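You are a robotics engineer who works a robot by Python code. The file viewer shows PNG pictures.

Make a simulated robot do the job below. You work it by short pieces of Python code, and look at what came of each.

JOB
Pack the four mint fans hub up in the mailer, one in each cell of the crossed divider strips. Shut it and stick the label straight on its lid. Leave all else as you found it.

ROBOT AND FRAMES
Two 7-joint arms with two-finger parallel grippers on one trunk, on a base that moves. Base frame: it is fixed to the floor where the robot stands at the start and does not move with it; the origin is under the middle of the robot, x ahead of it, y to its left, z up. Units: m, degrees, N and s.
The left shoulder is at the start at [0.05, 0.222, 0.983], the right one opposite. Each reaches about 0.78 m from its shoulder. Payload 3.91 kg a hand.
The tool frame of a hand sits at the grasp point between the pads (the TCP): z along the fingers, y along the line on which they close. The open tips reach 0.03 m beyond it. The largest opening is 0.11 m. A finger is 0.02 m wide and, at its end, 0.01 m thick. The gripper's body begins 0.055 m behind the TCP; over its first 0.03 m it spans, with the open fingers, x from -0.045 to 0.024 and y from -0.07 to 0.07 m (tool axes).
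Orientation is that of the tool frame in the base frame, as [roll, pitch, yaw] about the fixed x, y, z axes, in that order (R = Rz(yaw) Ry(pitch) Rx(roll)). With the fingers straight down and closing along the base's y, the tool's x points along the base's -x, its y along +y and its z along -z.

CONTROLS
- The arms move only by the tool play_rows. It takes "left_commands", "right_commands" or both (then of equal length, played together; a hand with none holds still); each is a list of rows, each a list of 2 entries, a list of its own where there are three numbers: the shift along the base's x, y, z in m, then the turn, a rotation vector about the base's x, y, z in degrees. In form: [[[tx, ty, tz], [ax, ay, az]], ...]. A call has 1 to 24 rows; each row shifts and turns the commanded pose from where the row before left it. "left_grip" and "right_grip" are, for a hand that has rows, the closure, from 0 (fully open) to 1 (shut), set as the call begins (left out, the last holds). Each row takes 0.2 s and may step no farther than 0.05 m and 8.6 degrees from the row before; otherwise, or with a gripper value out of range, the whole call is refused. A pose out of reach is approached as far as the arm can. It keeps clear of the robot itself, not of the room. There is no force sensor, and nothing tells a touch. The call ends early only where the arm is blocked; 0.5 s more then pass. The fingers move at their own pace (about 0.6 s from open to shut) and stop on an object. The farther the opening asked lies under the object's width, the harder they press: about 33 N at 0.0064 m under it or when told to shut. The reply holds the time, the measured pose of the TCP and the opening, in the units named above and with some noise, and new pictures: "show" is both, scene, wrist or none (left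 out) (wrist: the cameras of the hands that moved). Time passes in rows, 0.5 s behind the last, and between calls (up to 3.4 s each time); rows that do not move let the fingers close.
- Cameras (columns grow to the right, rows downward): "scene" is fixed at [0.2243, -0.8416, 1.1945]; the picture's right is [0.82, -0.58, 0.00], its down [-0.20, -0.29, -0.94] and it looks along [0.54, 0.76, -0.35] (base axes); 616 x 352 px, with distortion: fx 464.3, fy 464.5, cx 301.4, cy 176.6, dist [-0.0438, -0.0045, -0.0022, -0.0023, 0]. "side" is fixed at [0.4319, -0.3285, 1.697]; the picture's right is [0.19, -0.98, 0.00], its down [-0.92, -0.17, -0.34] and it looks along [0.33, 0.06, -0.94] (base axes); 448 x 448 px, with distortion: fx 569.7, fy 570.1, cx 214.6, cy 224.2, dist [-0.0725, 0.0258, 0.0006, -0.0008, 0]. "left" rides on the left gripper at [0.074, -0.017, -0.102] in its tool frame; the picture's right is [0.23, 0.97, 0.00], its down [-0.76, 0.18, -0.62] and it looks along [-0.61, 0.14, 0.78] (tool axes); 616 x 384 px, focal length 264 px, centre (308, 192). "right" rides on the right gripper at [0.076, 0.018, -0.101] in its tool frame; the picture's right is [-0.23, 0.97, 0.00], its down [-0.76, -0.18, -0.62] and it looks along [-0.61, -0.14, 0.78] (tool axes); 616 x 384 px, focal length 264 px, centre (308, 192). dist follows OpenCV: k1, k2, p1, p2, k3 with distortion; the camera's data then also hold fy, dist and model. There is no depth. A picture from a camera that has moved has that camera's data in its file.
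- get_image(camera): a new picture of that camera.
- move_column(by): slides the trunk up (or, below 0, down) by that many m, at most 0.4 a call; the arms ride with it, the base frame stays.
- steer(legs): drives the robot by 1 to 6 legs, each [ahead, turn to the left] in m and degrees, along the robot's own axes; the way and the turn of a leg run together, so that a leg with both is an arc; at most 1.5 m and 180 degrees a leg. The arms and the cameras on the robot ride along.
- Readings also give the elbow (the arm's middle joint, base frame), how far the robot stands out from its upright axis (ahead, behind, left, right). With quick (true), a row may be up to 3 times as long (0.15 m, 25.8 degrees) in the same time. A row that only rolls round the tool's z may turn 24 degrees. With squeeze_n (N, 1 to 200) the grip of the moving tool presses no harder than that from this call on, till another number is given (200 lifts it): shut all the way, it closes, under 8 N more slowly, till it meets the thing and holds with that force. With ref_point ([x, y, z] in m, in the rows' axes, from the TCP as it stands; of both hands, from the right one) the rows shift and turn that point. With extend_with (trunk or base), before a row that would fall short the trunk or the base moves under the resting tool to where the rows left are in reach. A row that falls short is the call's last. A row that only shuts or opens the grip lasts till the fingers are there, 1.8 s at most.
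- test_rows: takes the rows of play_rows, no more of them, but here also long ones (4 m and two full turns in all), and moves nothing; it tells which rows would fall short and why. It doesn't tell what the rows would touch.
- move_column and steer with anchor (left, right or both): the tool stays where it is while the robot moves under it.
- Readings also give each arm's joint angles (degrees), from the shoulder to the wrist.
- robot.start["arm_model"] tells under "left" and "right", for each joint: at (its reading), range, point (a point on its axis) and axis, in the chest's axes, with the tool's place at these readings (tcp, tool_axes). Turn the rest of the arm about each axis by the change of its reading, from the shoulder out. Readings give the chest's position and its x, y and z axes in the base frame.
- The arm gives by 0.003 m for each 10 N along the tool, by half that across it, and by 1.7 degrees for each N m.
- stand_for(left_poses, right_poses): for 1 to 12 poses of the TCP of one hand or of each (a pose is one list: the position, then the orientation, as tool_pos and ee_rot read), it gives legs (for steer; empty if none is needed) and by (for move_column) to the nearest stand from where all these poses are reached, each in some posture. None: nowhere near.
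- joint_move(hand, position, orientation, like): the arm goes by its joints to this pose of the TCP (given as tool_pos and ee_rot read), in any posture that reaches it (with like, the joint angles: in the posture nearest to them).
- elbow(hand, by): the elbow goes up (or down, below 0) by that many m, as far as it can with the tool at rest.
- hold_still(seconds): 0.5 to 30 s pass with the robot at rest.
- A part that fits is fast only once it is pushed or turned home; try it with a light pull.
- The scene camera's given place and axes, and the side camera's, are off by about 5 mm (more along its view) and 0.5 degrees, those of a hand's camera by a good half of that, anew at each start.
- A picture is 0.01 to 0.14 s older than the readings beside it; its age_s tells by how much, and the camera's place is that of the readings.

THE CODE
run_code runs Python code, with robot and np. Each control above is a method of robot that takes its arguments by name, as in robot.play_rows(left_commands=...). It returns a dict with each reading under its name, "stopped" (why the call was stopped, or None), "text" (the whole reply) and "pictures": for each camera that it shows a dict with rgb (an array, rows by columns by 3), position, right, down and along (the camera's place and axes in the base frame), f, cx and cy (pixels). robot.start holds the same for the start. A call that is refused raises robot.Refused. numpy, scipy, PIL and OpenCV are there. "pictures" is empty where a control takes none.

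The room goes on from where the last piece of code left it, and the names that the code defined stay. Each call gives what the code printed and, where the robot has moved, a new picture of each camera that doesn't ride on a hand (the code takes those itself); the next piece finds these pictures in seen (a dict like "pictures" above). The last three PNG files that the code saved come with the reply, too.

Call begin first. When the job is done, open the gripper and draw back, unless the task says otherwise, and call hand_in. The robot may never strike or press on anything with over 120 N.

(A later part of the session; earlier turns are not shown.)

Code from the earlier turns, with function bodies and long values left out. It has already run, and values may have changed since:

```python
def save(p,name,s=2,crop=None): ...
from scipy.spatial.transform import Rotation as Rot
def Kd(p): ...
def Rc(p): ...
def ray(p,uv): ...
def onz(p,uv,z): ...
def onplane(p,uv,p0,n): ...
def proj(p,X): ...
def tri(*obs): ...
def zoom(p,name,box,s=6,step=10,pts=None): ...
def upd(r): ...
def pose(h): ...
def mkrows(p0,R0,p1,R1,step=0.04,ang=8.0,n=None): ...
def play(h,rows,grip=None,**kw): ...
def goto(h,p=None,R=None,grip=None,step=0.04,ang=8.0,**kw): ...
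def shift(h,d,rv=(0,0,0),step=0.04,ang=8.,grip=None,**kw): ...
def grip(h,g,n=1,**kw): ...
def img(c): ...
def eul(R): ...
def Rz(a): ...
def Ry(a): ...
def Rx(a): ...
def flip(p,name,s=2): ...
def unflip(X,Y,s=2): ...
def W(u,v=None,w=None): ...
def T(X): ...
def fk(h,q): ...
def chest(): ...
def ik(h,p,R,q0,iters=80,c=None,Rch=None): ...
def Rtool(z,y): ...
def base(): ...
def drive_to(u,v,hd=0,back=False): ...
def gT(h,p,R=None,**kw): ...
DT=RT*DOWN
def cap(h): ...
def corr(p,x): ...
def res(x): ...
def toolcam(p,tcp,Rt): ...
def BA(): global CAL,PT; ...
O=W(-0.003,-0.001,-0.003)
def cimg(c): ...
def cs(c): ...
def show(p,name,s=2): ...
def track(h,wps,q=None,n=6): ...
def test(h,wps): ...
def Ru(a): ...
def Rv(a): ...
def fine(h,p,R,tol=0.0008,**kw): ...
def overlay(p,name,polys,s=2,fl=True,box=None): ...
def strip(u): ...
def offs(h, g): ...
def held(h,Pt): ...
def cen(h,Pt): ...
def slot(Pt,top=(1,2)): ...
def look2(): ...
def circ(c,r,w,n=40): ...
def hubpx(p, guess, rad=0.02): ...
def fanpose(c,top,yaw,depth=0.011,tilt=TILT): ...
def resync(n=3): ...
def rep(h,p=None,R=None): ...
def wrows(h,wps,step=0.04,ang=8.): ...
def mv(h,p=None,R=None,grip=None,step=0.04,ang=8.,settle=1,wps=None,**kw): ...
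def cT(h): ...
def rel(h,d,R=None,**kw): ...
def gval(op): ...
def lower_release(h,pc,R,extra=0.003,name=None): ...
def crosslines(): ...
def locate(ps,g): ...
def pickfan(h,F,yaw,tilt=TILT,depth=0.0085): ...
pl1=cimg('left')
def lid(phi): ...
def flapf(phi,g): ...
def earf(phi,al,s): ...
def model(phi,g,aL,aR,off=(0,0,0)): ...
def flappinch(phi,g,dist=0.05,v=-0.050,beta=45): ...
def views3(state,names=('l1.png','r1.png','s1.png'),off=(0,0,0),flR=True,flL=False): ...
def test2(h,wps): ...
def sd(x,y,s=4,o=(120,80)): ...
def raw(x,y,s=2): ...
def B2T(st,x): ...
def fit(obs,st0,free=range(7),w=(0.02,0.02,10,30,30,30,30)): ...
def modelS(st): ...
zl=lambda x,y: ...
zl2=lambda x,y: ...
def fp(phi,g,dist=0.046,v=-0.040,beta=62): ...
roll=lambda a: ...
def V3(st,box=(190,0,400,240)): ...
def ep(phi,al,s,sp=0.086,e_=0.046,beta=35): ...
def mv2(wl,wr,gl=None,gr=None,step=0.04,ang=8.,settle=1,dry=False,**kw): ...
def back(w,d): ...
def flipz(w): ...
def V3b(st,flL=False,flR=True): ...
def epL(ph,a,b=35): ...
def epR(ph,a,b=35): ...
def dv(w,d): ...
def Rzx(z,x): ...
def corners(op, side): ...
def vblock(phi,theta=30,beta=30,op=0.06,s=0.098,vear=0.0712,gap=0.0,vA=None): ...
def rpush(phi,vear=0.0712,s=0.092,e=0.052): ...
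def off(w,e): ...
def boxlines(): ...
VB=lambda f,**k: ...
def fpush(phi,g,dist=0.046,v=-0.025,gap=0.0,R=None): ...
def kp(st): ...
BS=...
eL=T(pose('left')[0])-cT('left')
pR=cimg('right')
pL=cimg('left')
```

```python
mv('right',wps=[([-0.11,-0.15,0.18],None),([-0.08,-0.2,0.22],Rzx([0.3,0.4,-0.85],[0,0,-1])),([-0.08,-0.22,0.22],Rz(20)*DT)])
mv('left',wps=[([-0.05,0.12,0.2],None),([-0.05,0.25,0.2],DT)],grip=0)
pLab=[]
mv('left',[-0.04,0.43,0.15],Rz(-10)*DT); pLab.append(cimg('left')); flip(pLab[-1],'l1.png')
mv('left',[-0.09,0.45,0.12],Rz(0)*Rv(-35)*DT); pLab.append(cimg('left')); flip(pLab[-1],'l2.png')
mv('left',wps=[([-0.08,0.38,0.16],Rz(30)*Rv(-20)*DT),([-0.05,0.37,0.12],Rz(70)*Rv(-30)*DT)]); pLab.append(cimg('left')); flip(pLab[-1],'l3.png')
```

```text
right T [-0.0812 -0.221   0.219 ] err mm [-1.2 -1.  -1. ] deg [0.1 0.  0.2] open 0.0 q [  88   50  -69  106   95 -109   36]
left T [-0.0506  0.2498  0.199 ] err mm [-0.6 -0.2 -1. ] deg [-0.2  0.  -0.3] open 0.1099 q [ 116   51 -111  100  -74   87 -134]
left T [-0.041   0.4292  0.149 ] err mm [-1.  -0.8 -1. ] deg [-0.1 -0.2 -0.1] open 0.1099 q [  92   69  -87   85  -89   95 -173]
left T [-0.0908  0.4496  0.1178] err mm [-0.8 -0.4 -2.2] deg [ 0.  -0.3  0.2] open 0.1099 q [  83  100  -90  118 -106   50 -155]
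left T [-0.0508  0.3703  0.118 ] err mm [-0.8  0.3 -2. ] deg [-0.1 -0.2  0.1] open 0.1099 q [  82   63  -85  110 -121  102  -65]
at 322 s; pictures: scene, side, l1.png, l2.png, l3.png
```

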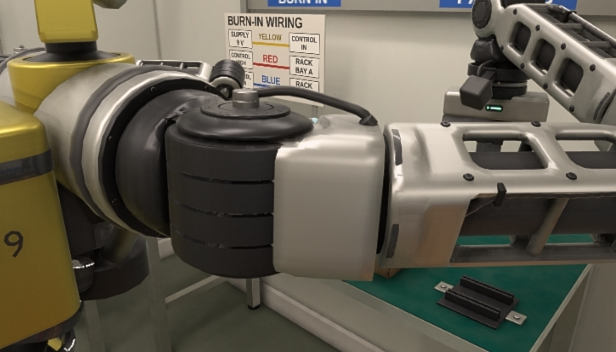

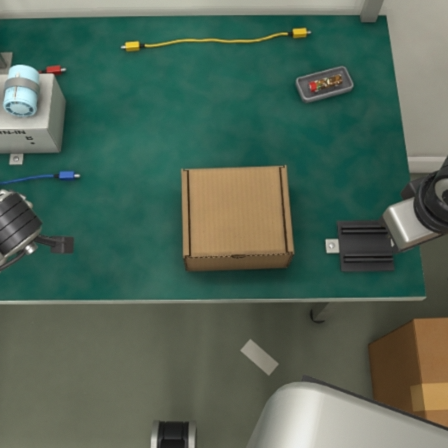

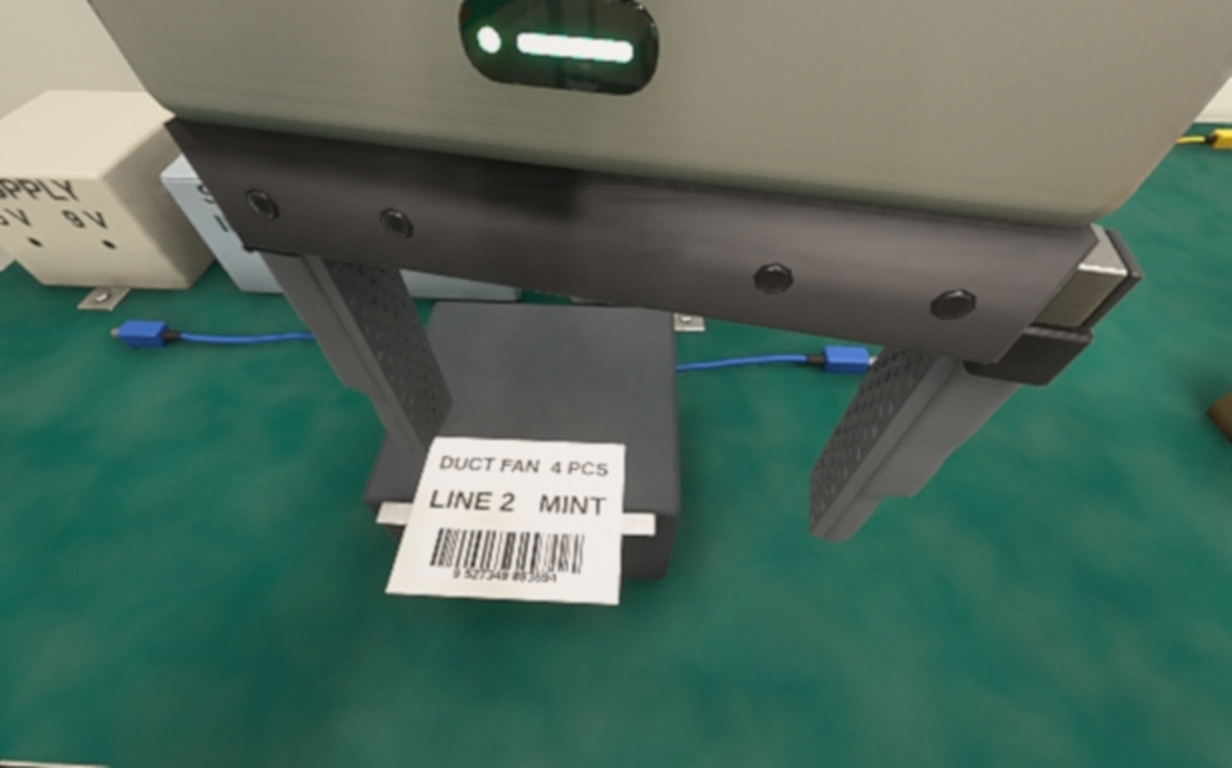

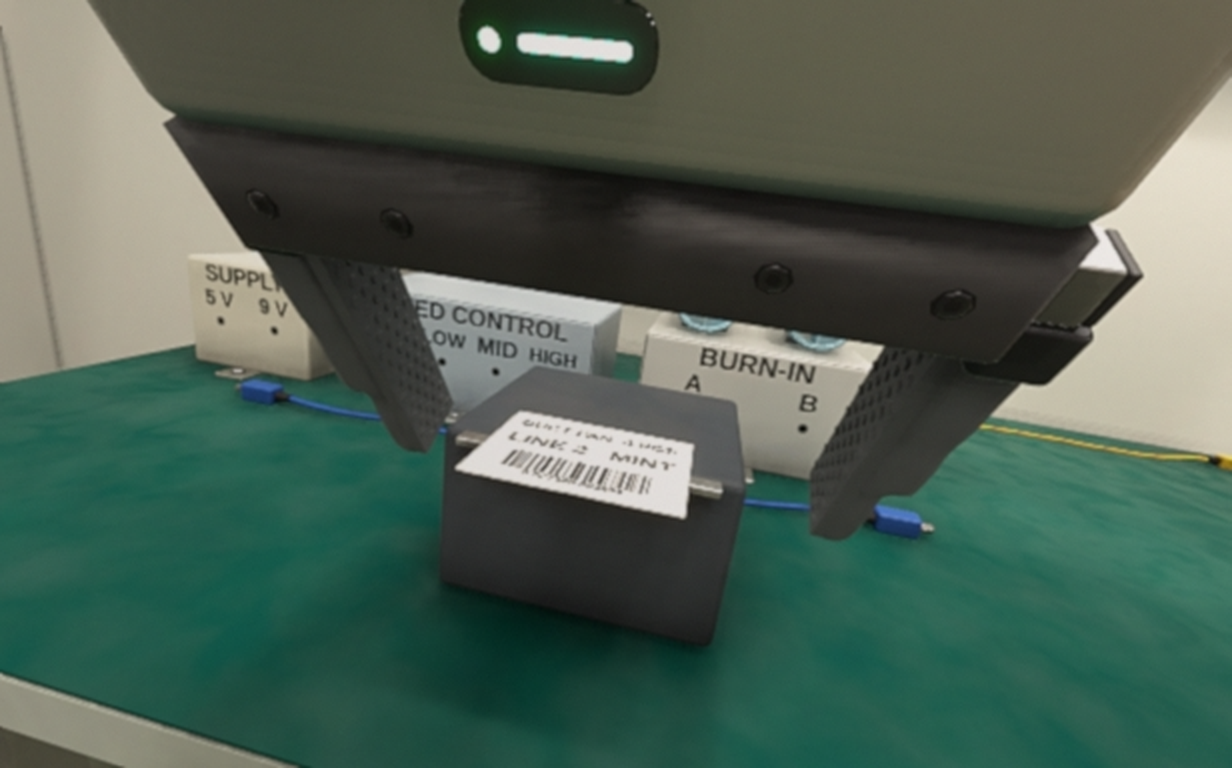

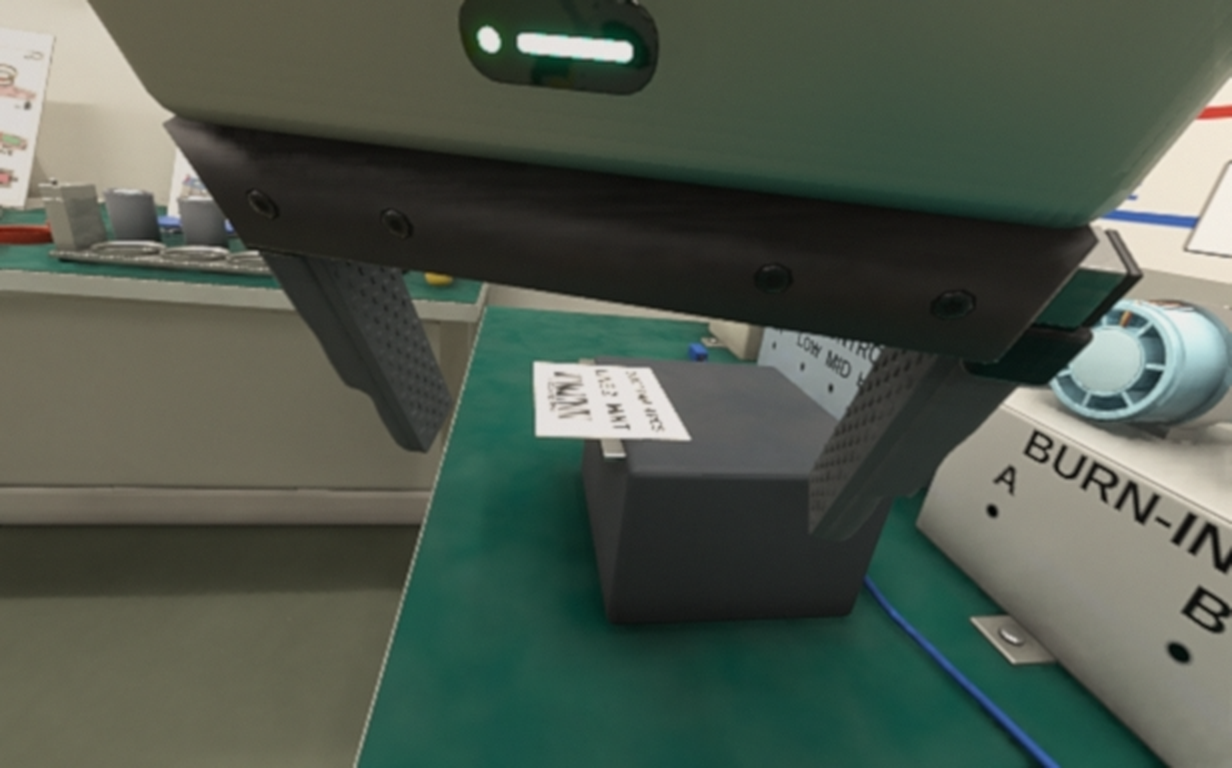

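```python
A0={'FL':(386,592),'FR':(618,604),'BR':(625,444),'BL':(436,437),'lipFL':(376,522),'lipFR':(654,534),'dFRb':(666,577)}
A1={'FL':(455,469),'FR':(685,517),'BR':(694,444),'BL':(519,411),'lipFL':(456,443),'lipFR':(720,498),'dFRb':(711,644)}
A2={'FL':(532,362),'FR':(535,436),'BR':(691,440),'BL':(650,367),'lipFL':(580,360),'lipFR':(604,457),'dFRb':(609,622)}
A3={'FL':(498,551),'FR':(708,600),'BR':(725,452),'BL':(548,419),'lipFL':(492,488),'lipFR':(746,542)}
LB_={}
for k in A0:
    X,e=tri(*[(p,unflip(*a[k])) for p,a in zip(pLab+[pl1],(A0,A1,A2,A3)) if k in a]); LB_[k]=T(X); print(k,LB_[k],np.round(e,4))
print(np.linalg.norm(LB_['FL']-LB_['FR']),np.linalg.norm(LB_['BL']-LB_['BR']),np.linalg.norm(LB_['FL']-LB_['BL']),np.linalg.norm(LB_['FR']-LB_['BR']))
```

```text
FL [-0.0675  0.5032  0.0763] [0.0012 0.0015 0.0007 0.0006]
FR [-0.0673  0.4281  0.0757] [0.0014 0.0007 0.0007 0.0004]
BR [-0.0074  0.428   0.0758] [0.0014 0.0007 0.0007 0.0004]
BL [-0.0079  0.5032  0.0765] [0.0012 0.0009 0.0016 0.0002]
lipFL [-0.0428  0.5155  0.0736] [0.0015 0.0021 0.0016 0.0004]
lipFR [-0.0428  0.4168  0.0732] [0.0009 0.0012 0.0011 0.0007]
dFRb [-0.0345  0.4077  0.0052] [0.0006 0.0004 0.0005]
0.0750827162697013 0.07515841278443736 0.059611311259002826 0.05994851988389866
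at 322 s; pictures: none, as the robot has not moved
```

```python
for xs in([0,1,0],[0,-1,0]):
    RLb=Rzx([1,0,0],xs)
    wl=[([-0.12,0.42,0.16],Rzx([0.7,0,-0.7],[-0.7,0.0,-0.7] if False else xs)),([-0.13,0.466,0.076],RLb),([-0.077,0.466,0.076],RLb),([-0.10,0.466,0.14],RLb),([-0.05,0.2,0.16],Rv(16)*RLb),([-0.03,0.0,0.103],Rv(16)*RLb),([-0.06,0.0,0.11],Rv(16)*RLb)]
    print(xs); track('left',wl,n=10); test2('left',wl)
```

```text
[0, 1, 0]
left [-0.12  0.42  0.16] [   8.  131.  -40.  132. -158.   11. -171.] err 0.0001 elbow [-0.46  0.46  0.5 ]
left [-0.13   0.466  0.076] [  39.  116.  -60.  127. -158.   17. -171.] err 0.2131 elbow [-0.51  0.5   0.41]
left [-0.077  0.466  0.076] [  18.  109.  -40.  117. -158.   17. -171.] err 0.2121 elbow [-0.46  0.51  0.39]
left [-0.1    0.466  0.14 ] [  39.  118.  -54.  127. -158.   17. -171.] err 0.2003 elbow [-0.51  0.5   0.41]
left [-0.05  0.2   0.16] [ -54.  119.   46.  142. -158.   66. -171.] err 0.1645 elbow [-0.31  0.48  0.39]
left [-0.03   0.     0.103] [ -54.  139.   47.  135. -158.   58. -171.] err 0.2041 elbow [-0.25  0.41  0.43]
left [-0.06  0.    0.11] [ -54.  139.   48.  139. -158.   62. -171.] err 0.2037 elbow [-0.25  0.41  0.43]
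left hand would fall short: row 3, 4, 5, 6, 7, 8 (row 3: joint 5, 7 at its end (1 is at the shoulder); short by 0.088 m and 42.0 degrees; another posture of the arm reaches the last pose; with extend_with the robot looks for a place from which the rows are in reach)
[0, -1, 0]
left [-0.12  0.42  0.16] [  79.  110.  -85.  132. -115.   44.  -55.] err 0.0 elbow [-0.53  0.51  0.33]
left [-0.13   0.466  0.076] [ 127.  139. -145.  116. -162.  -11.  -56.] err 0.0247 elbow [-0.61  0.43  0.17]
left [-0.077  0.466  0.076] [ 130.  131. -145.  114. -162.   -6.  -51.] err 0.0523 elbow [-0.58  0.46  0.18]
left [-0.1    0.466  0.14 ] [ 135.  135. -145.  119. -162.   -1.  -53.] err 0.0468 elbow [-0.58  0.45  0.16]
left [-0.05  0.2   0.16] [  -4.  -12.   11.  140. -162.   61. -112.] err 0.0766 elbow [-0.45  0.17  0.02]
left [-0.03   0.     0.103] [ -12.  -12.  -12.  116. -162.   24. -117.] err 0.136 elbow [-0.49  0.16  0.02]
left [-0.06  0.    0.11] [ -20.  -12.  -14.  121. -162.   22. -120.] err 0.1373 elbow [-0.53  0.16  0.03]
left hand would fall short: row 2, 3, 4, 5, 6, 7 (row 2: joint 3, 5 at its end (1 is at the shoulder); short by 0.015 m and 7.0 degrees; another posture of the arm reaches the last pose; with extend_with the robot looks for a place from which the rows are in reach)
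at 322 s; pictures: scene, side
```

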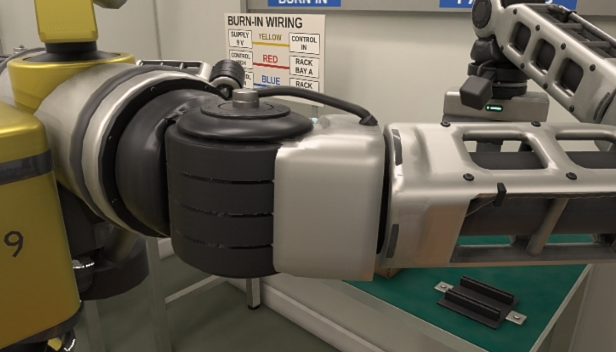

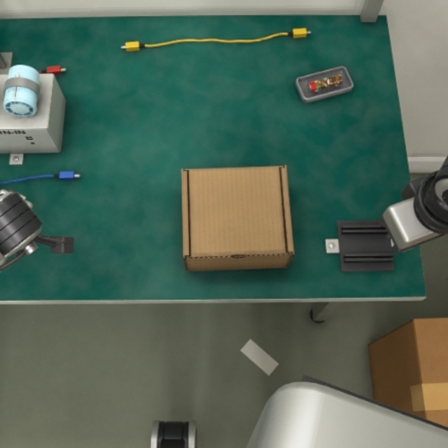

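```python
for xs in([0,1,0],[0,-1,0]):
    RLb=Rzx([1,0,0],xs)
    wl=[([-0.13,0.466,0.076],RLb),([-0.077,0.466,0.076],RLb),([-0.10,0.466,0.14],RLb),([-0.05,0.2,0.16],Rv(16)*RLb),([-0.03,0.0,0.103],Rv(16)*RLb),([-0.06,0.0,0.11],Rv(16)*RLb)]
    pst=np.array([-0.13,0.42,0.22])
    for seed in ([20,60,-40,120,30,-40,0],[20,60,-40,120,30,-40,100],[20,60,-40,120,30,-40,-100],[0,40,0,120,-30,30,0]):
        q,e=ik('left',W(pst),RLb,seed,iters=200); print(xs,'start',np.round(q),round(e,4))
        if e>1e-3: continue
        p0,R0=W(pst),RLb
        for p,R in wl:
            rv=(R*R0.inv()).as_rotvec(); worst=0
            for t in np.linspace(0,1,9)[1:]:
                q,e=ik('left',p0+(W(p)-p0)*t,Rot.from_rotvec(rv*t)*R0,q); worst=max(worst,e)
            c,Rch=chest(); print('    ',np.round(q),round(worst,4),np.round(T(c+Rch@fk('left',q)[2][3]),2)); p0,R0=W(p),R
```

```text
[0, 1, 0] start [ 13. 124. -63. 138. -64. -60.  71.] 0.0
     [  5.  98. -69. 113. -79. -66.  73.] 0.0 [-0.44  0.52  0.33]
     [ 10.  92. -63. 107. -77. -55.  71.] 0.0001 [-0.44  0.52  0.3 ]
     [ 10. 106. -64. 119. -73. -58.  73.] 0.0001 [-0.45  0.52  0.38]
     [ 29.  55. -50. 140. -10. -75. -19.] 0.0001 [-0.35  0.46  0.15]
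     [ 35.  12. -69. 112. -32. -86. -22.] 0.0 [-0.27  0.27  0.07]
     [ 33.  12. -71. 117. -35. -91. -23.] 0.0 [-0.28  0.27  0.07]
[0, 1, 0] start [ 22. 121. -69. 138. -65. -55.  68.] 0.0
     [ 16.  97. -79. 113. -80. -65.  73.] 0.0 [-0.45  0.52  0.33]
     [ 20.  92. -73. 107. -78. -55.  71.] 0.0001 [-0.44  0.52  0.3 ]
     [ 21. 105. -73. 119. -74. -55.  72.] 0.0001 [-0.46  0.52  0.37]
     [ 36.  58. -58. 140. -10. -76. -14.] 0.0001 [-0.33  0.47  0.18]
     [ 40.  14. -74. 112. -29. -89. -17.] 0.0 [-0.26  0.28  0.09]
     [ 38.  14. -75. 117. -31. -94. -19.] 0.0 [-0.26  0.28  0.08]
[0, 1, 0] start [-54.  43.  50. 138.  24. -13. -51.] 0.0
     [-46.  38.  30. 113.  16.  12. -58.] 0.0 [-0.6   0.42  0.14]
     [-34.  42.  22. 107.  16.   7. -59.] 0.0001 [-0.55  0.43  0.12]
     [-45.  45.  35. 119.  19.   1. -54.] 0.0 [-0.58  0.45  0.16]
     [  2.  21. -16. 140. -10. -68. -61.] 0.0 [-0.42  0.33  0.03]
     [  7.  -7. -43. 112. -48. -64. -49.] 0.0 [-0.4   0.18  0.02]
     [  4.  -6. -46. 117. -51. -66. -50.] 0.0 [-0.42  0.18  0.02]
[0, 1, 0] start [-62.  48.  53. 138.  -8. -12. -16.] 0.0
     [-42.  33.  32. 113. -21.  12. -26.] 0.0 [-0.6   0.4   0.12]
     [-32.  38.  24. 107. -21.   7. -25.] 0.0001 [-0.55  0.42  0.11]
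     [-45.  45.  35. 119. -16.   1. -19.] 0.0 [-0.58  0.45  0.15]
     [ 13.  42. -31. 140. -11. -72. -37.] 0.0001 [-0.38  0.42  0.09]
     [ 22.   6. -57. 112. -40. -78. -34.] 0.0 [-0.33  0.24  0.04]
     [ 20.   6. -59. 117. -43. -82. -35.] 0.0 [-0.34  0.24  0.03]
[0, -1, 0] start [-35.  30.  47. 138.  59. -28.  84.] 0.0
     [-58.  54.  26. 113.  69.  25.  78.] 0.0001 [-0.58  0.47  0.21]
     [-41.  56.  17. 107.  75.  19.  72.] 0.0002 [-0.54  0.48  0.18]
     [-49.  49.  35. 119.  82.   5.  66.] 0.0001 [-0.58  0.46  0.18]
     [ -3.  -9.  -3. 140.  -6. -63.  85.] 0.0002 [-0.44  0.18  0.01]
     [ -4. -22. -32. 112. -52. -49. 116.] 0.0 [-0.45  0.11  0.04]
     [-10. -21. -36. 117. -55. -50. 116.] 0.0 [-0.48  0.11  0.04]
[0, -1, 0] start [-57.  45.  51. 138.  13. -12. 141.] 0.0
     [-45.  37.  30. 113.   3.  11. 133.] 0.0 [-0.6   0.41  0.13]
     [-33.  41.  23. 107.   3.   7. 132.] 0.0001 [-0.55  0.43  0.12]
     [-45.  45.  35. 119.   8.   1. 137.] 0.0 [-0.58  0.45  0.15]
     [  5.  29. -21. 140. -11. -69. 128.] 0.0001 [-0.4   0.37  0.05]
     [ 13.  -1. -48. 112. -45. -70. 137.] 0.0 [-0.37  0.2   0.02]
     [ 10.  -1. -51. 117. -48. -73. 136.] 0.0 [-0.39  0.21  0.02]
[0, -1, 0] start [  20.  122.  -67.  138.  -65.  -56. -112.] 0.0
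     [  13.   98.  -76.  113.  -80.  -65. -107.] 0.0 [-0.45  0.52  0.33]
     [  18.   92.  -71.  107.  -77.  -55. -109.] 0.0001 [-0.44  0.52  0.3 ]
     [  19.  105.  -71.  119.  -74.  -55. -108.] 0.0001 [-0.46  0.52  0.37]
     [  84.   60. -110.  140.   -7.  -80. -169.] 0.0002 [-0.28  0.47  0.29]
     [  73.   14. -105.  112.   -5.  -99. -166.] 0.0 [-0.17  0.28  0.22]
     [  72.   13. -106.  117.   -5. -105. -166.] 0.0 [-0.17  0.27  0.22]
[0, -1, 0] start [-31.  27.  48. 138.  62. -32.  79.] 0.0
     [-31.  18.  39. 113. 109. -26.  14.] 0.0001 [-0.58  0.33  0.06]
     [-23.  25.  32. 107. 104. -20.  20.] 0.0001 [-0.54  0.36  0.06]
     [-39.  39.  36. 119.  94.  -8.  46.] 0.0001 [-0.58  0.42  0.12]
     [ -3.  -9.  -3. 140.  -6. -63.  85.] 0.0002 [-0.44  0.18  0.02]
     [ -3. -20. -33. 112. -52. -51. 118.] 0.0 [-0.45  0.11  0.03]
     [ -8. -19. -37. 117. -55. -52. 118.] 0.0 [-0.47  0.12  0.03]
at 322 s; pictures: none, as the robot has not moved
```

```python
RLb=Rzx([1,0,0],[0,1,0])
mv('left',wps=[([-0.08,0.38,0.2],None),([-0.10,0.42,0.28],Rz(30)*Rv(-40)*DT)],grip=gval(0.025))
pst=W([-0.08,0.45,0.26]); q,e=ik('left',pst,RLb,[20,110,-66,125,-68,-52,70],iters=200); print(q,e)
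r=upd(robot.joint_move(hand='left',position=[float(x) for x in pst],orientation=eul(RLb),like=[float(x) for x in q])); print(r['text'])
resync(2); print(cT('left'),cT('right'))
```

```text
left T [-0.1014  0.42    0.279 ] err mm [-1.4 -0.  -1. ] deg [ 0.2 -0.  -0.2] open 0.0252 q [  96   89  -71  127 -112   94 -117]
[ 24.6267 120.6877 -57.2494 128.5745 -59.2308 -41.3502  71.6089] 8.275829848572584e-07
time: 329.0
left_tool_pos: [0.585, 0.1212, 1.0372]
left_ee_rot: [89.9, 0.0, 100.7]
left_opening: 0.0252
left_joint angles: [27.7, 119.3, -59.3, 128.4, -59.5, -40.0, 70.2]
left_elbow: [0.1633, 0.0869, 1.2111]
right_tool_pos: [0.7087, -0.5381, 0.9987]
right_ee_rot: [179.9, 0.1, -148.8]
right_opening: 0.0
right_joint angles: [86.6, 49.5, -66.5, 106.1, 93.8, -110.6, 36.0]
right_elbow: [0.5873, -0.778, 1.0884]
trunk travel left (down, up): [-0.33, 0.152]
robot x, y, heading: [0.2527, -0.3944, 10.4]
stands out: [0.469, 0.293, 0.552, 0.507]
chest position: [0.2554, -0.3939, 1.0893]
chest axes: [[0.9838, 0.179, 0.0], [-0.179, 0.9838, -0.0001], [0.0, 0.0001, 1.0]]
[-0.0793  0.449   0.2592] [-0.0824 -0.222   0.2208]
at 330 s; pictures: scene, side
```

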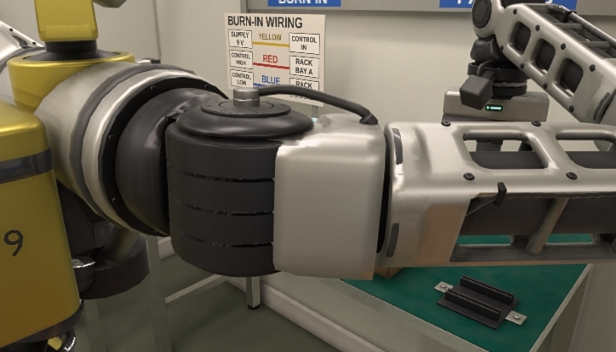

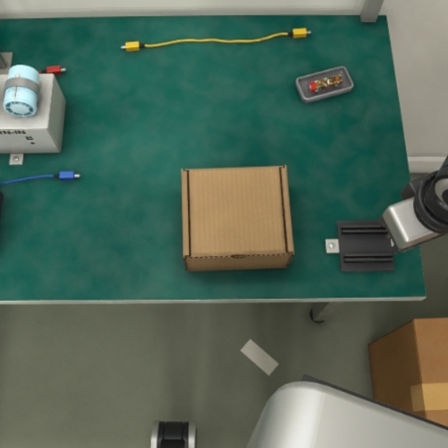

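```python
mv('left',wps=[([-0.115,0.4656,0.16],RLb),([-0.115,0.4656,0.076],RLb)])
e=T(pose('left')[0])-cT('left')
mv('left',np.array([-0.082,0.4656,0.0757])-0.7*e,RLb,step=0.01)
LABEL=[LB_[k] for k in('FL','FR','BR','BL','FL')]
p=cimg('left'); overlay(p,'l1.png',[LABEL],fl=False)
overlay(p,'l2.png',[],fl=False,s=6,box=(230,50,420,240))
```

```text
left T [-0.1148  0.467   0.0767] err mm [0.2 1.4 0.7] deg [-0.1 -0.   0.2] open 0.0252 q [ 21  97 -80 112 -79 -61  72]
left T [-0.0826  0.4657  0.0749] err mm [-0.4  1.  -0.3] deg [-0.2 -0.   0.2] open 0.0252 q [ 23  93 -76 109 -77 -55  71]
at 333 s; pictures: scene, side, l1.png, l2.png
```

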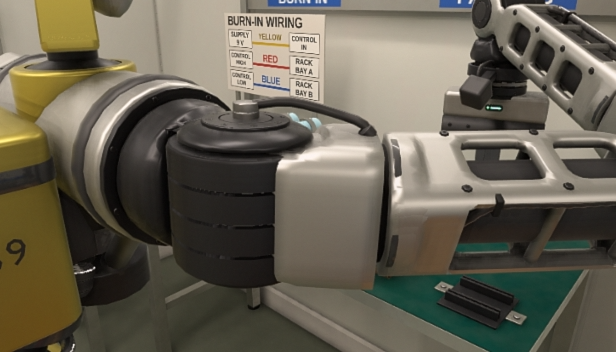

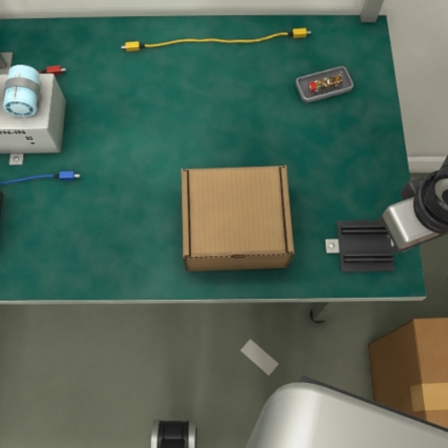

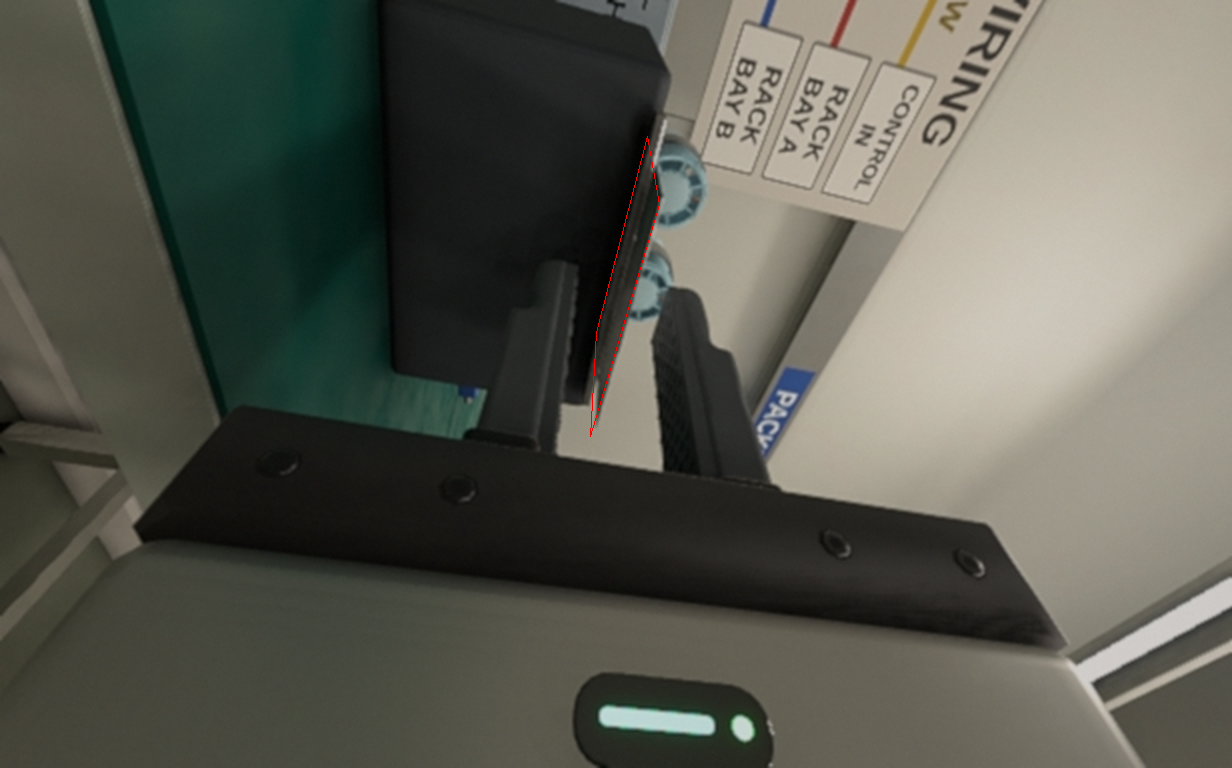

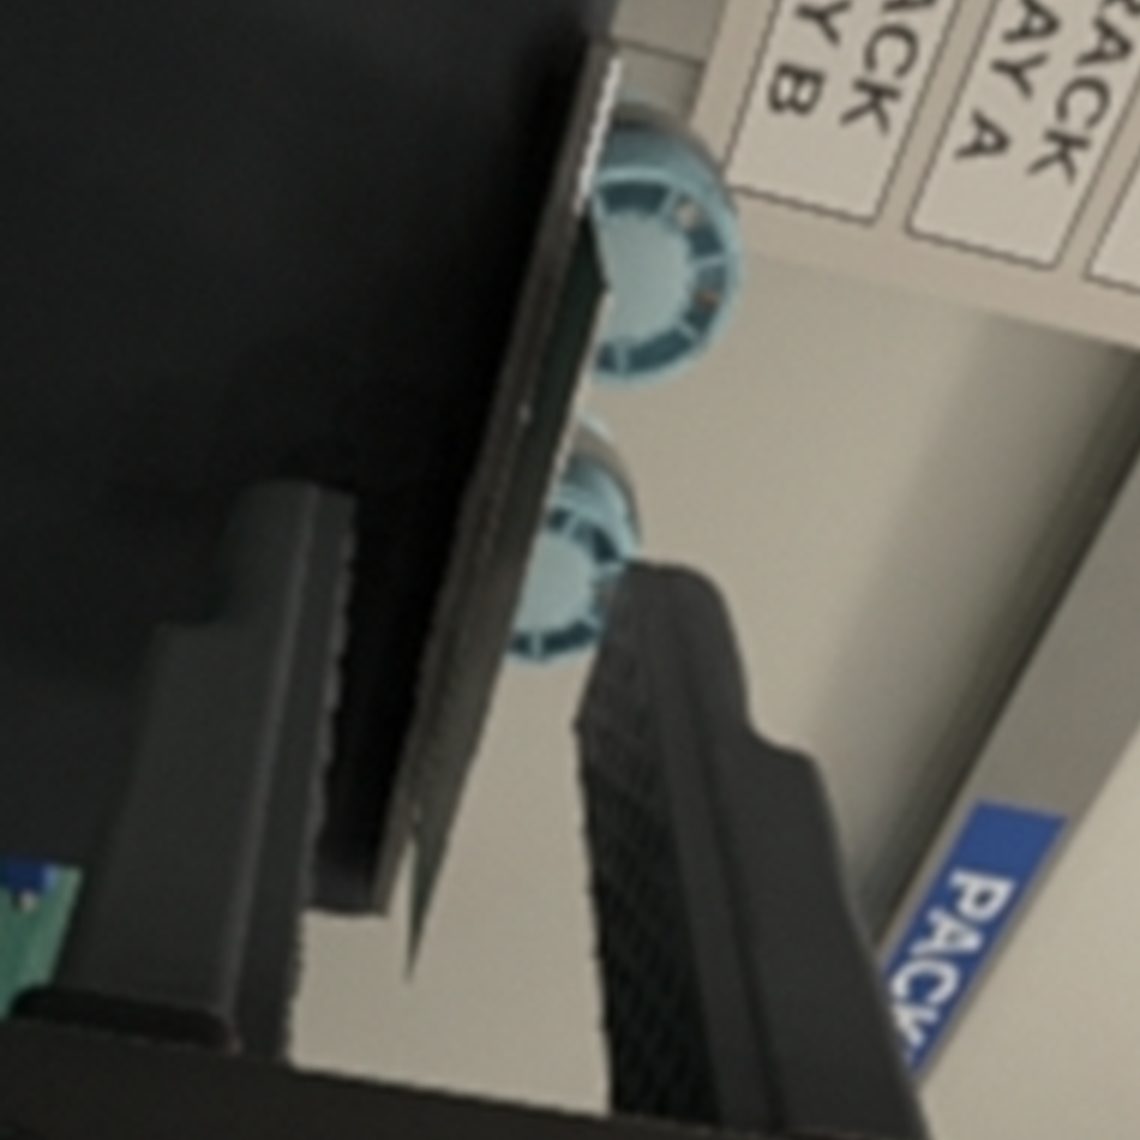

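```python
rel('left',[0.001,0,0.001])
grip('left',1.0,3,squeeze_n=200)
gl=pose('left'); f=offs('left',gl); LT=np.array([f(x) for x in LABEL]); print(LT)
p=cimg('left'); overlay(p,'l1.png',[],fl=False,s=6,box=(230,50,420,240))
rel('left',[-0.002,0,0.004],step=0.002)
rel('left',[-0.015,0,0.02],step=0.005)
rel('left',[-0.01,0,0.04],step=0.02)
p=cimg('left'); overlay(p,'l2.png',[held('left',LT)],fl=False)
```

```text
left T [-0.081   0.4653  0.0766] err mm [0.1 0.6 0.4] deg [-0.1 -0.   0.2] open 0.0252 q [ 23  93 -76 109 -77 -55  70]
left open 0.0002 [0.58, 0.1375, 0.8548]
[[ 0.0372 -0.0004  0.0137]
 [-0.0378 -0.0013  0.0137]
 [-0.0381 -0.0014  0.0736]
 [ 0.037  -0.0004  0.0733]
 [ 0.0372 -0.0004  0.0137]]
left T [-0.0845  0.4656  0.0805] err mm [-1.4  1.   0.3] deg [-0.2  0.2  0.2] open 0.0002 q [ 23  94 -76 110 -77 -55  70]
left T [-0.1     0.4658  0.1003] err mm [-1.8  1.1  0.1] deg [-0.1  0.2  0.2] open 0.0002 q [ 23  99 -77 114 -76 -56  71]
left T [-0.1099  0.4658  0.1414] err mm [-1.8  1.2  1.2] deg [-0.2  0.2  0.2] open 0.0002 q [ 24 107 -76 121 -74 -55  72]
at 338 s; pictures: scene, side, l1.png, l2.png
```

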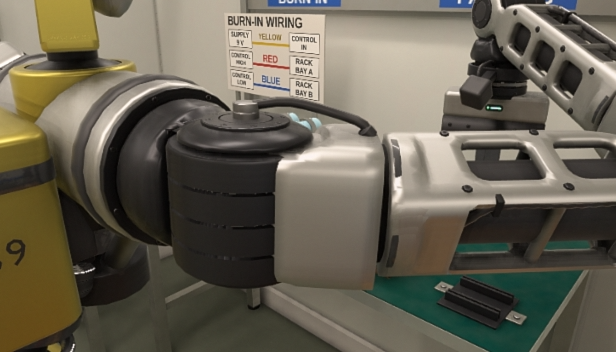

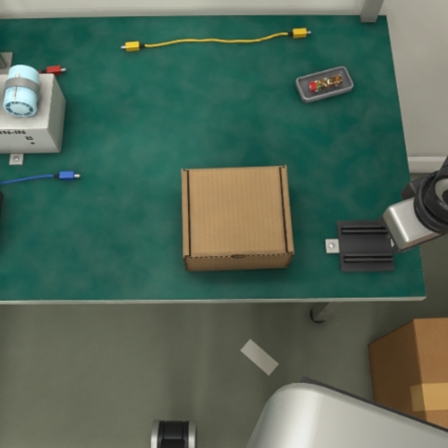

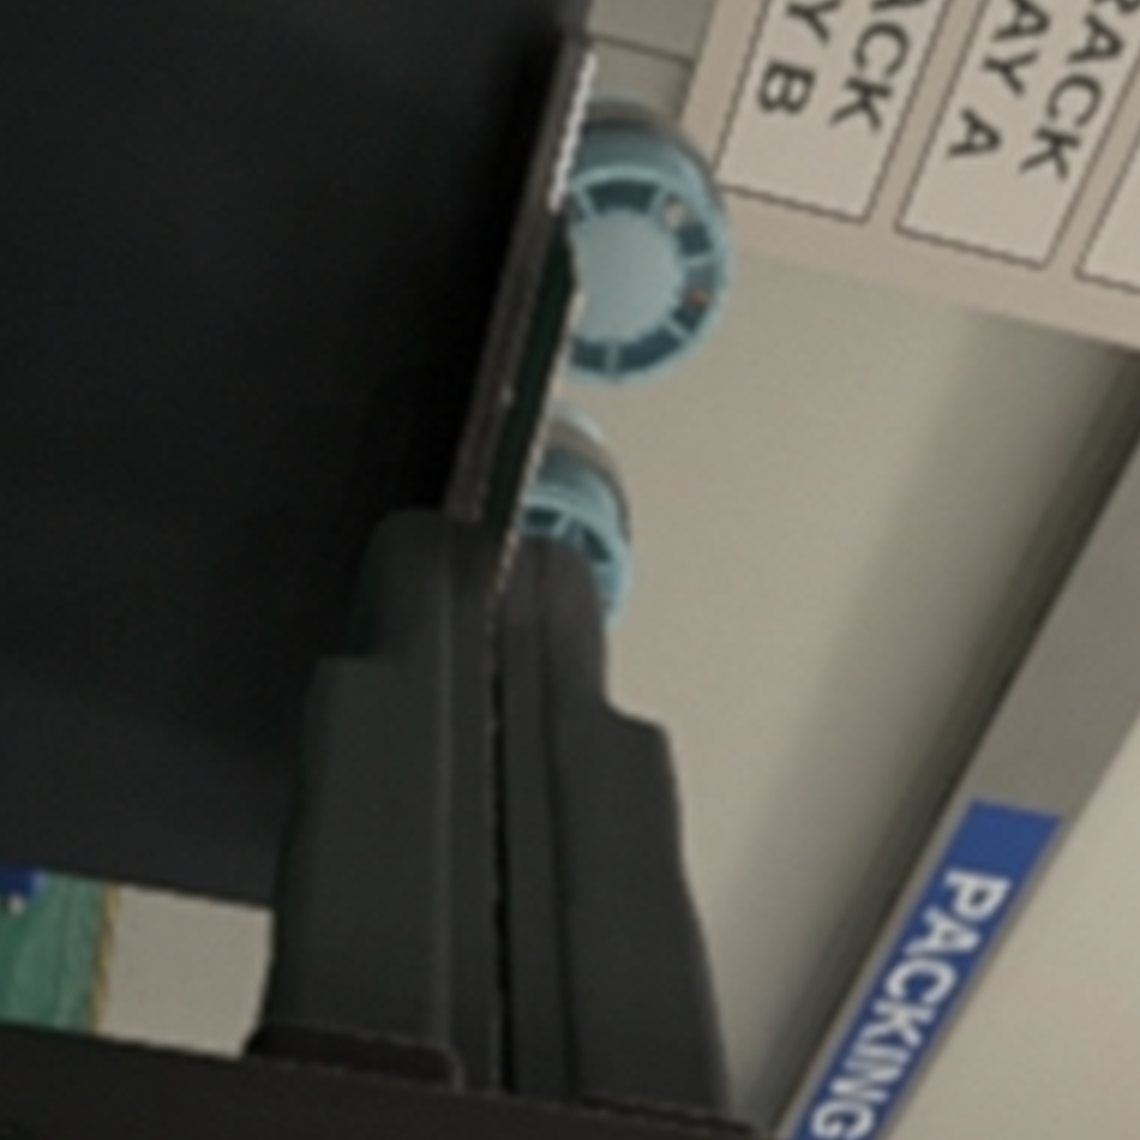

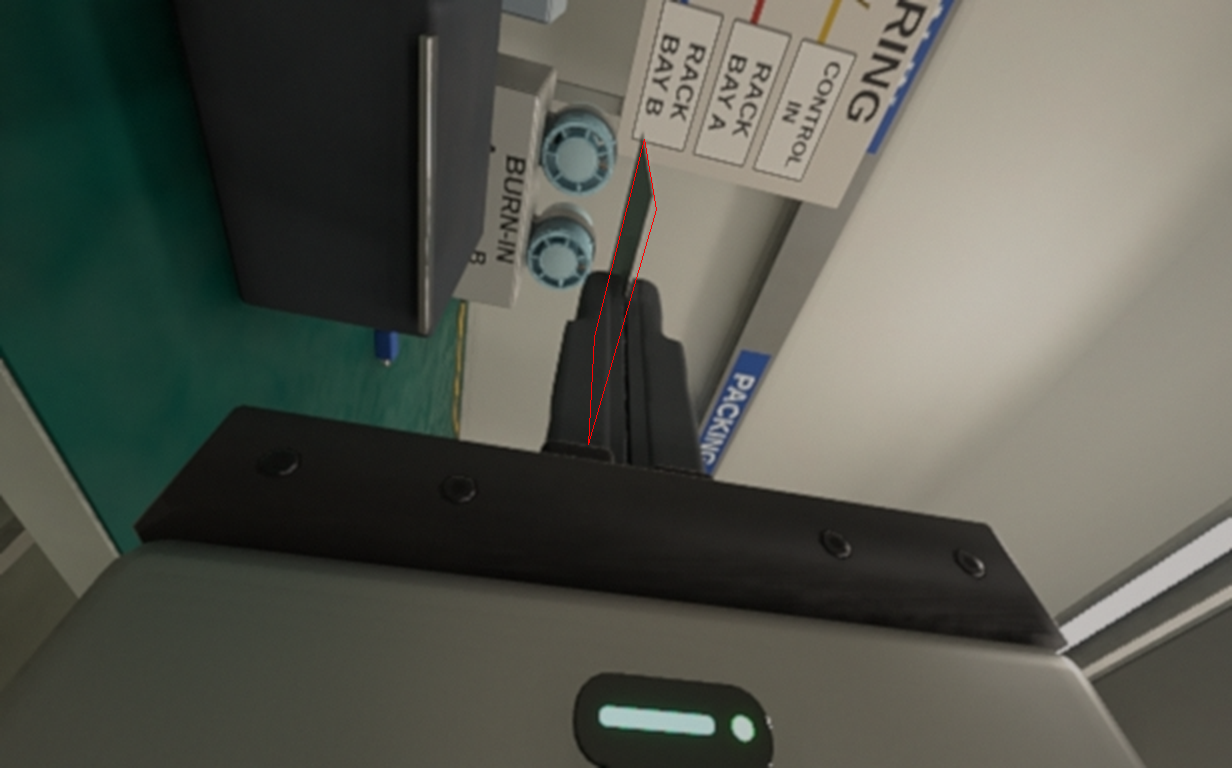

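```python
TH_L=16
RLp=Rv(TH_L)*RLb
wl=[([-0.06,0.42,0.16],RLb),([-0.01,0.25,0.16],Rv(8)*RLb),([-0.015,0.1,0.15],RLp),([-0.033,0.0,0.125],RLp)]
track('left',wl,n=10); test2('left',wl)
mv('left',wps=wl,step=0.03)
mv('right',wps=[([0.0,-0.13,0.2],Rz(80)*DT),([0.03,-0.055,0.17],Rz(90)*DT)],grip=gval(0.1))
pR=cimg('right'); overlay(pR,'r1.png',[held('left',LT)]+[[B2T(BS,x) for x in boxlines()[0]]])
pS=cimg('side'); overlay(pS,'s1.png',[held('left',LT)]+[[B2T(BS,x) for x in boxlines()[0]]],s=6,fl=False,box=(160,140,320,300))
print(held('left',LT))
```

```text
left [-0.06  0.42  0.16] [ 27. 100. -66. 123. -60. -47.  55.] err 0.0002 elbow [-0.45  0.52  0.34]
left [-0.01  0.25  0.16] [ 38.  67. -60. 131. -18. -60.  -2.] err 0.0 elbow [-0.36  0.49  0.2 ]
left [-0.015  0.1    0.15 ] [ 46.  34. -67. 127. -14. -86. -18.] err 0.0 elbow [-0.26  0.37  0.13]
left [-0.033 -0.     0.125] [ 46.  14. -75. 115. -24. -94. -17.] err 0.0 elbow [-0.24  0.28  0.1 ]
every row is in reach
left T [-0.0337  0.0022  0.1254] err mm [-0.7  2.2  0.4] deg [0.2 0.2 0.5] open 0.0002 q [ 46  14 -76 115 -24 -95 -17]
right T [ 0.0305 -0.0548  0.1685] err mm [ 0.5  0.2 -1.5] deg [-0.  -0.4 -0.2] open 0.1006 q [ 92  13 -82  67  88 -98 -37]
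[[-0.0209  0.0394  0.1214]
 [-0.0206 -0.0357  0.1203]
 [ 0.0369 -0.0355  0.1035]
 [ 0.0364  0.0396  0.1047]
 [-0.0209  0.0394  0.1214]]
at 345 s; pictures: scene, side, r1.png, s1.png
```

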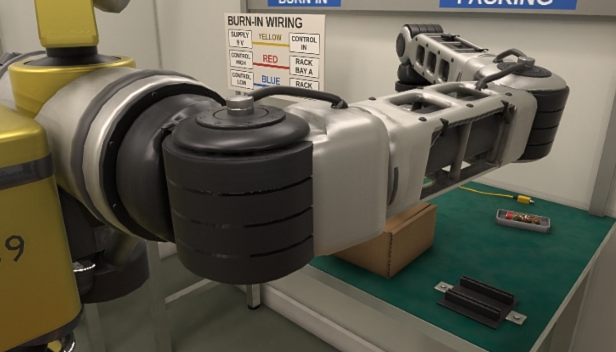

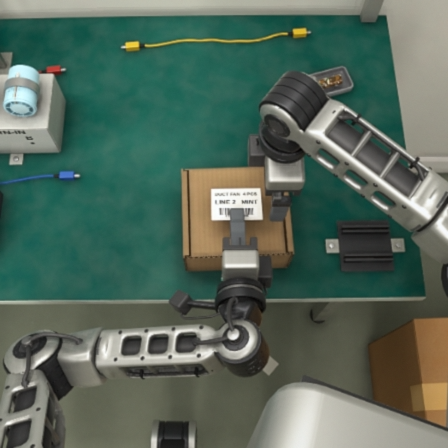

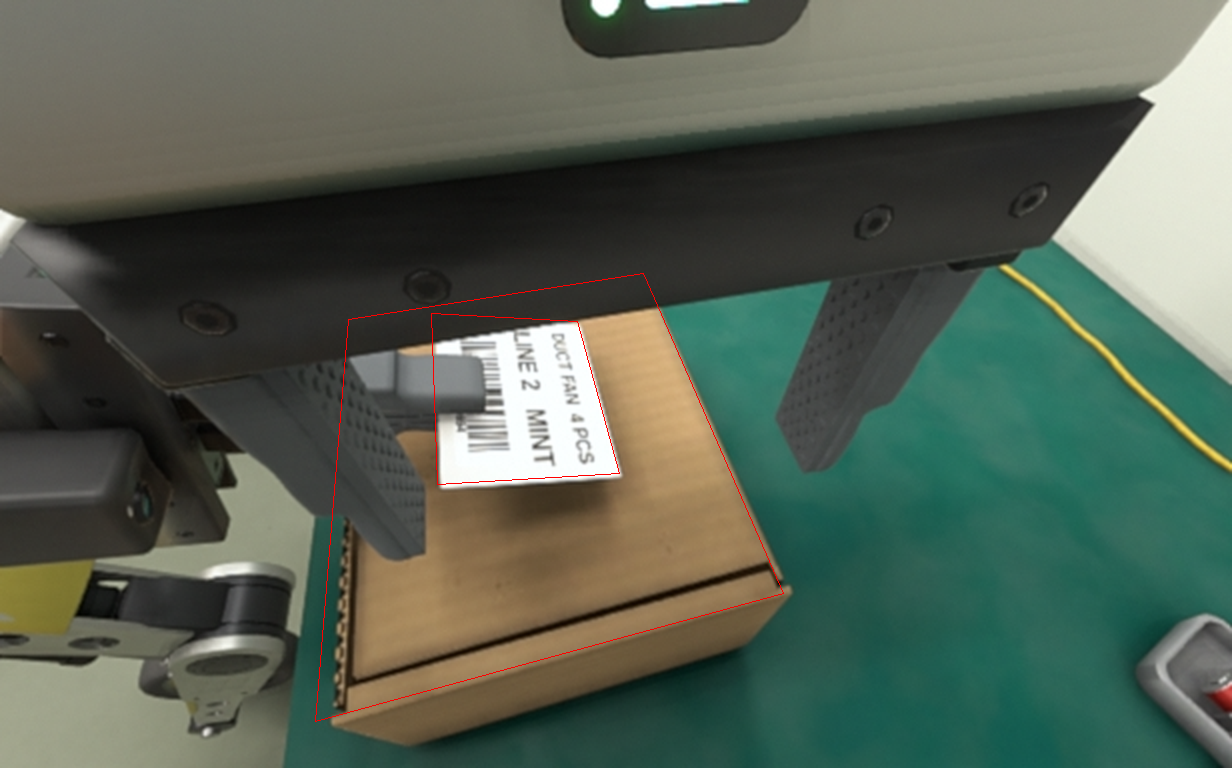

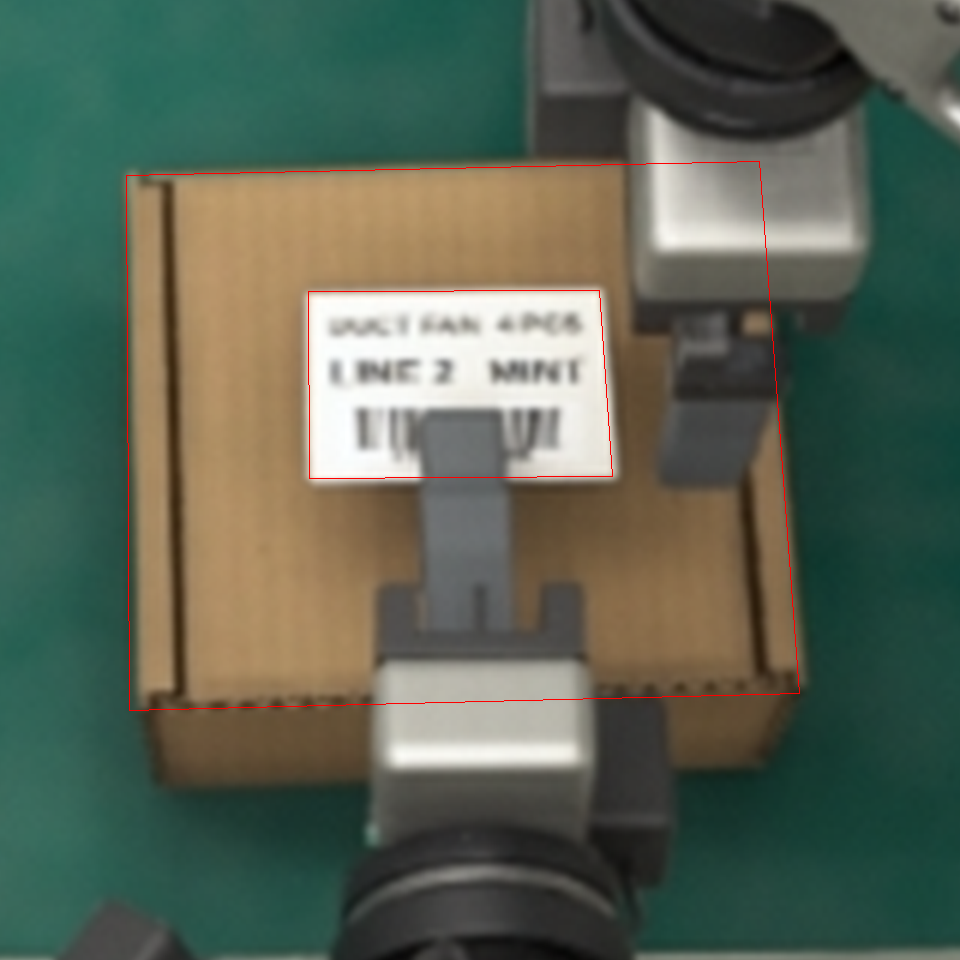

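```python
s6=lambda x,y: sd(x,y,6,(160,140))
fl,fr=[T(onz(pS,s6(*a),O[2]+0.0835)) for a in((135,708),(802,686))]; bl=T(onz(pS,s6(127,172),O[2]+0.0835))
fR,bR=[T(onz(pR,unflip(*a),O[2]+0.0835)) for a in((331,722),(792,592))]
print(fl,fr,bl,fR,bR,'yaw',np.degrees(np.arctan2(fr[0]-fl[0],fl[1]-fr[1])),np.degrees(np.arctan2(bR[1]-fR[1],bR[0]-fR[0])))
BS[:3]=[0.0097,0.0008,1.4]
RLp=Rz(1.0)*Rv(TH_L)*RLb
mv('left',[-0.031,-0.0015,0.125],RLp)
mv('right',[0.047,-0.054,0.135],Rz(90)*DT,grip=1.0)
mv('right',[0.047,-0.054,0.119],step=0.008)
e0=(T(pose('right')[0])-cT('right'))[2]
for i in range(9):
    rel('right',[0,0,-0.0012])
    if (T(pose('right')[0])-cT('right'))[2]>0.002: break
pR=cimg('right'); overlay(pR,'r1.png',[held('left',LT)])
pL=cimg('left'); overlay(pL,'l1.png',[held('left',LT)],fl=False)
```

```text
[-0.0686  0.0841  0.0835] [-0.0639 -0.0851  0.0835] [0.0809 0.0884 0.0835] [-0.0612 -0.0856  0.0835] [ 0.0864 -0.0818  0.0835] yaw 1.5925341411018141 1.4872339721199619
left T [-0.0329 -0.0006  0.124 ] err mm [-1.9  0.9 -1. ] deg [0.1 0.3 0.1] open 0.0002 q [ 46  14 -76 114 -24 -95 -17]
right T [ 0.0476 -0.0548  0.1345] err mm [ 0.6 -0.8 -0.5] deg [-0.1 -0.1 -0.3] open 0.0001 q [ 89  11 -83  60  85 -95 -41]
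right T [ 0.0479 -0.0543  0.1177] err mm [ 0.9 -0.3 -1.3] deg [-0.1 -0.1 -0.3] open 0.0001 q [ 87  11 -84  60  84 -93 -41]
right T [ 0.048  -0.0534  0.1166] err mm [ 1.   0.6 -1.2] deg [-0.1 -0.1 -0.3] open 0.0001 q [ 87  11 -84  60  84 -93 -41]
right T [ 0.0481 -0.0538  0.115 ] err mm [ 1.1  0.2 -1.6] deg [-0.1 -0.1 -0.3] open 0.0001 q [ 87  11 -84  60  84 -93 -41]
right T [ 0.0476 -0.0523  0.114 ] err mm [ 0.6  1.7 -1.4] deg [-0.1 -0.1 -0.3] open 0.0001 q [ 87  10 -84  60  84 -93 -41]
right T [ 0.0476 -0.0539  0.1129] err mm [ 0.6  0.1 -1.3] deg [-0.1 -0.1 -0.3] open 0.0001 q [ 86  11 -84  60  84 -93 -41]
right T [ 0.0475 -0.0538  0.1125] err mm [ 0.5  0.2 -0.5] deg [-0.1 -0.1 -0.3] open 0.0001 q [ 86  11 -84  60  84 -93 -41]
right T [ 0.0481 -0.0521  0.113 ] err mm [1.1 1.9 1.2] deg [-0.1 -0.2 -0.3] open 0.0001 q [ 86  11 -84  60  84 -93 -41]
right T [ 0.0481 -0.0521  0.113 ] err mm [1.1 1.9 2.4] deg [-0.1 -0.2 -0.3] open 0.0001 q [ 86  11 -84  60  84 -93 -41]
at 351 s; pictures: scene, side, r1.png, l1.png
```

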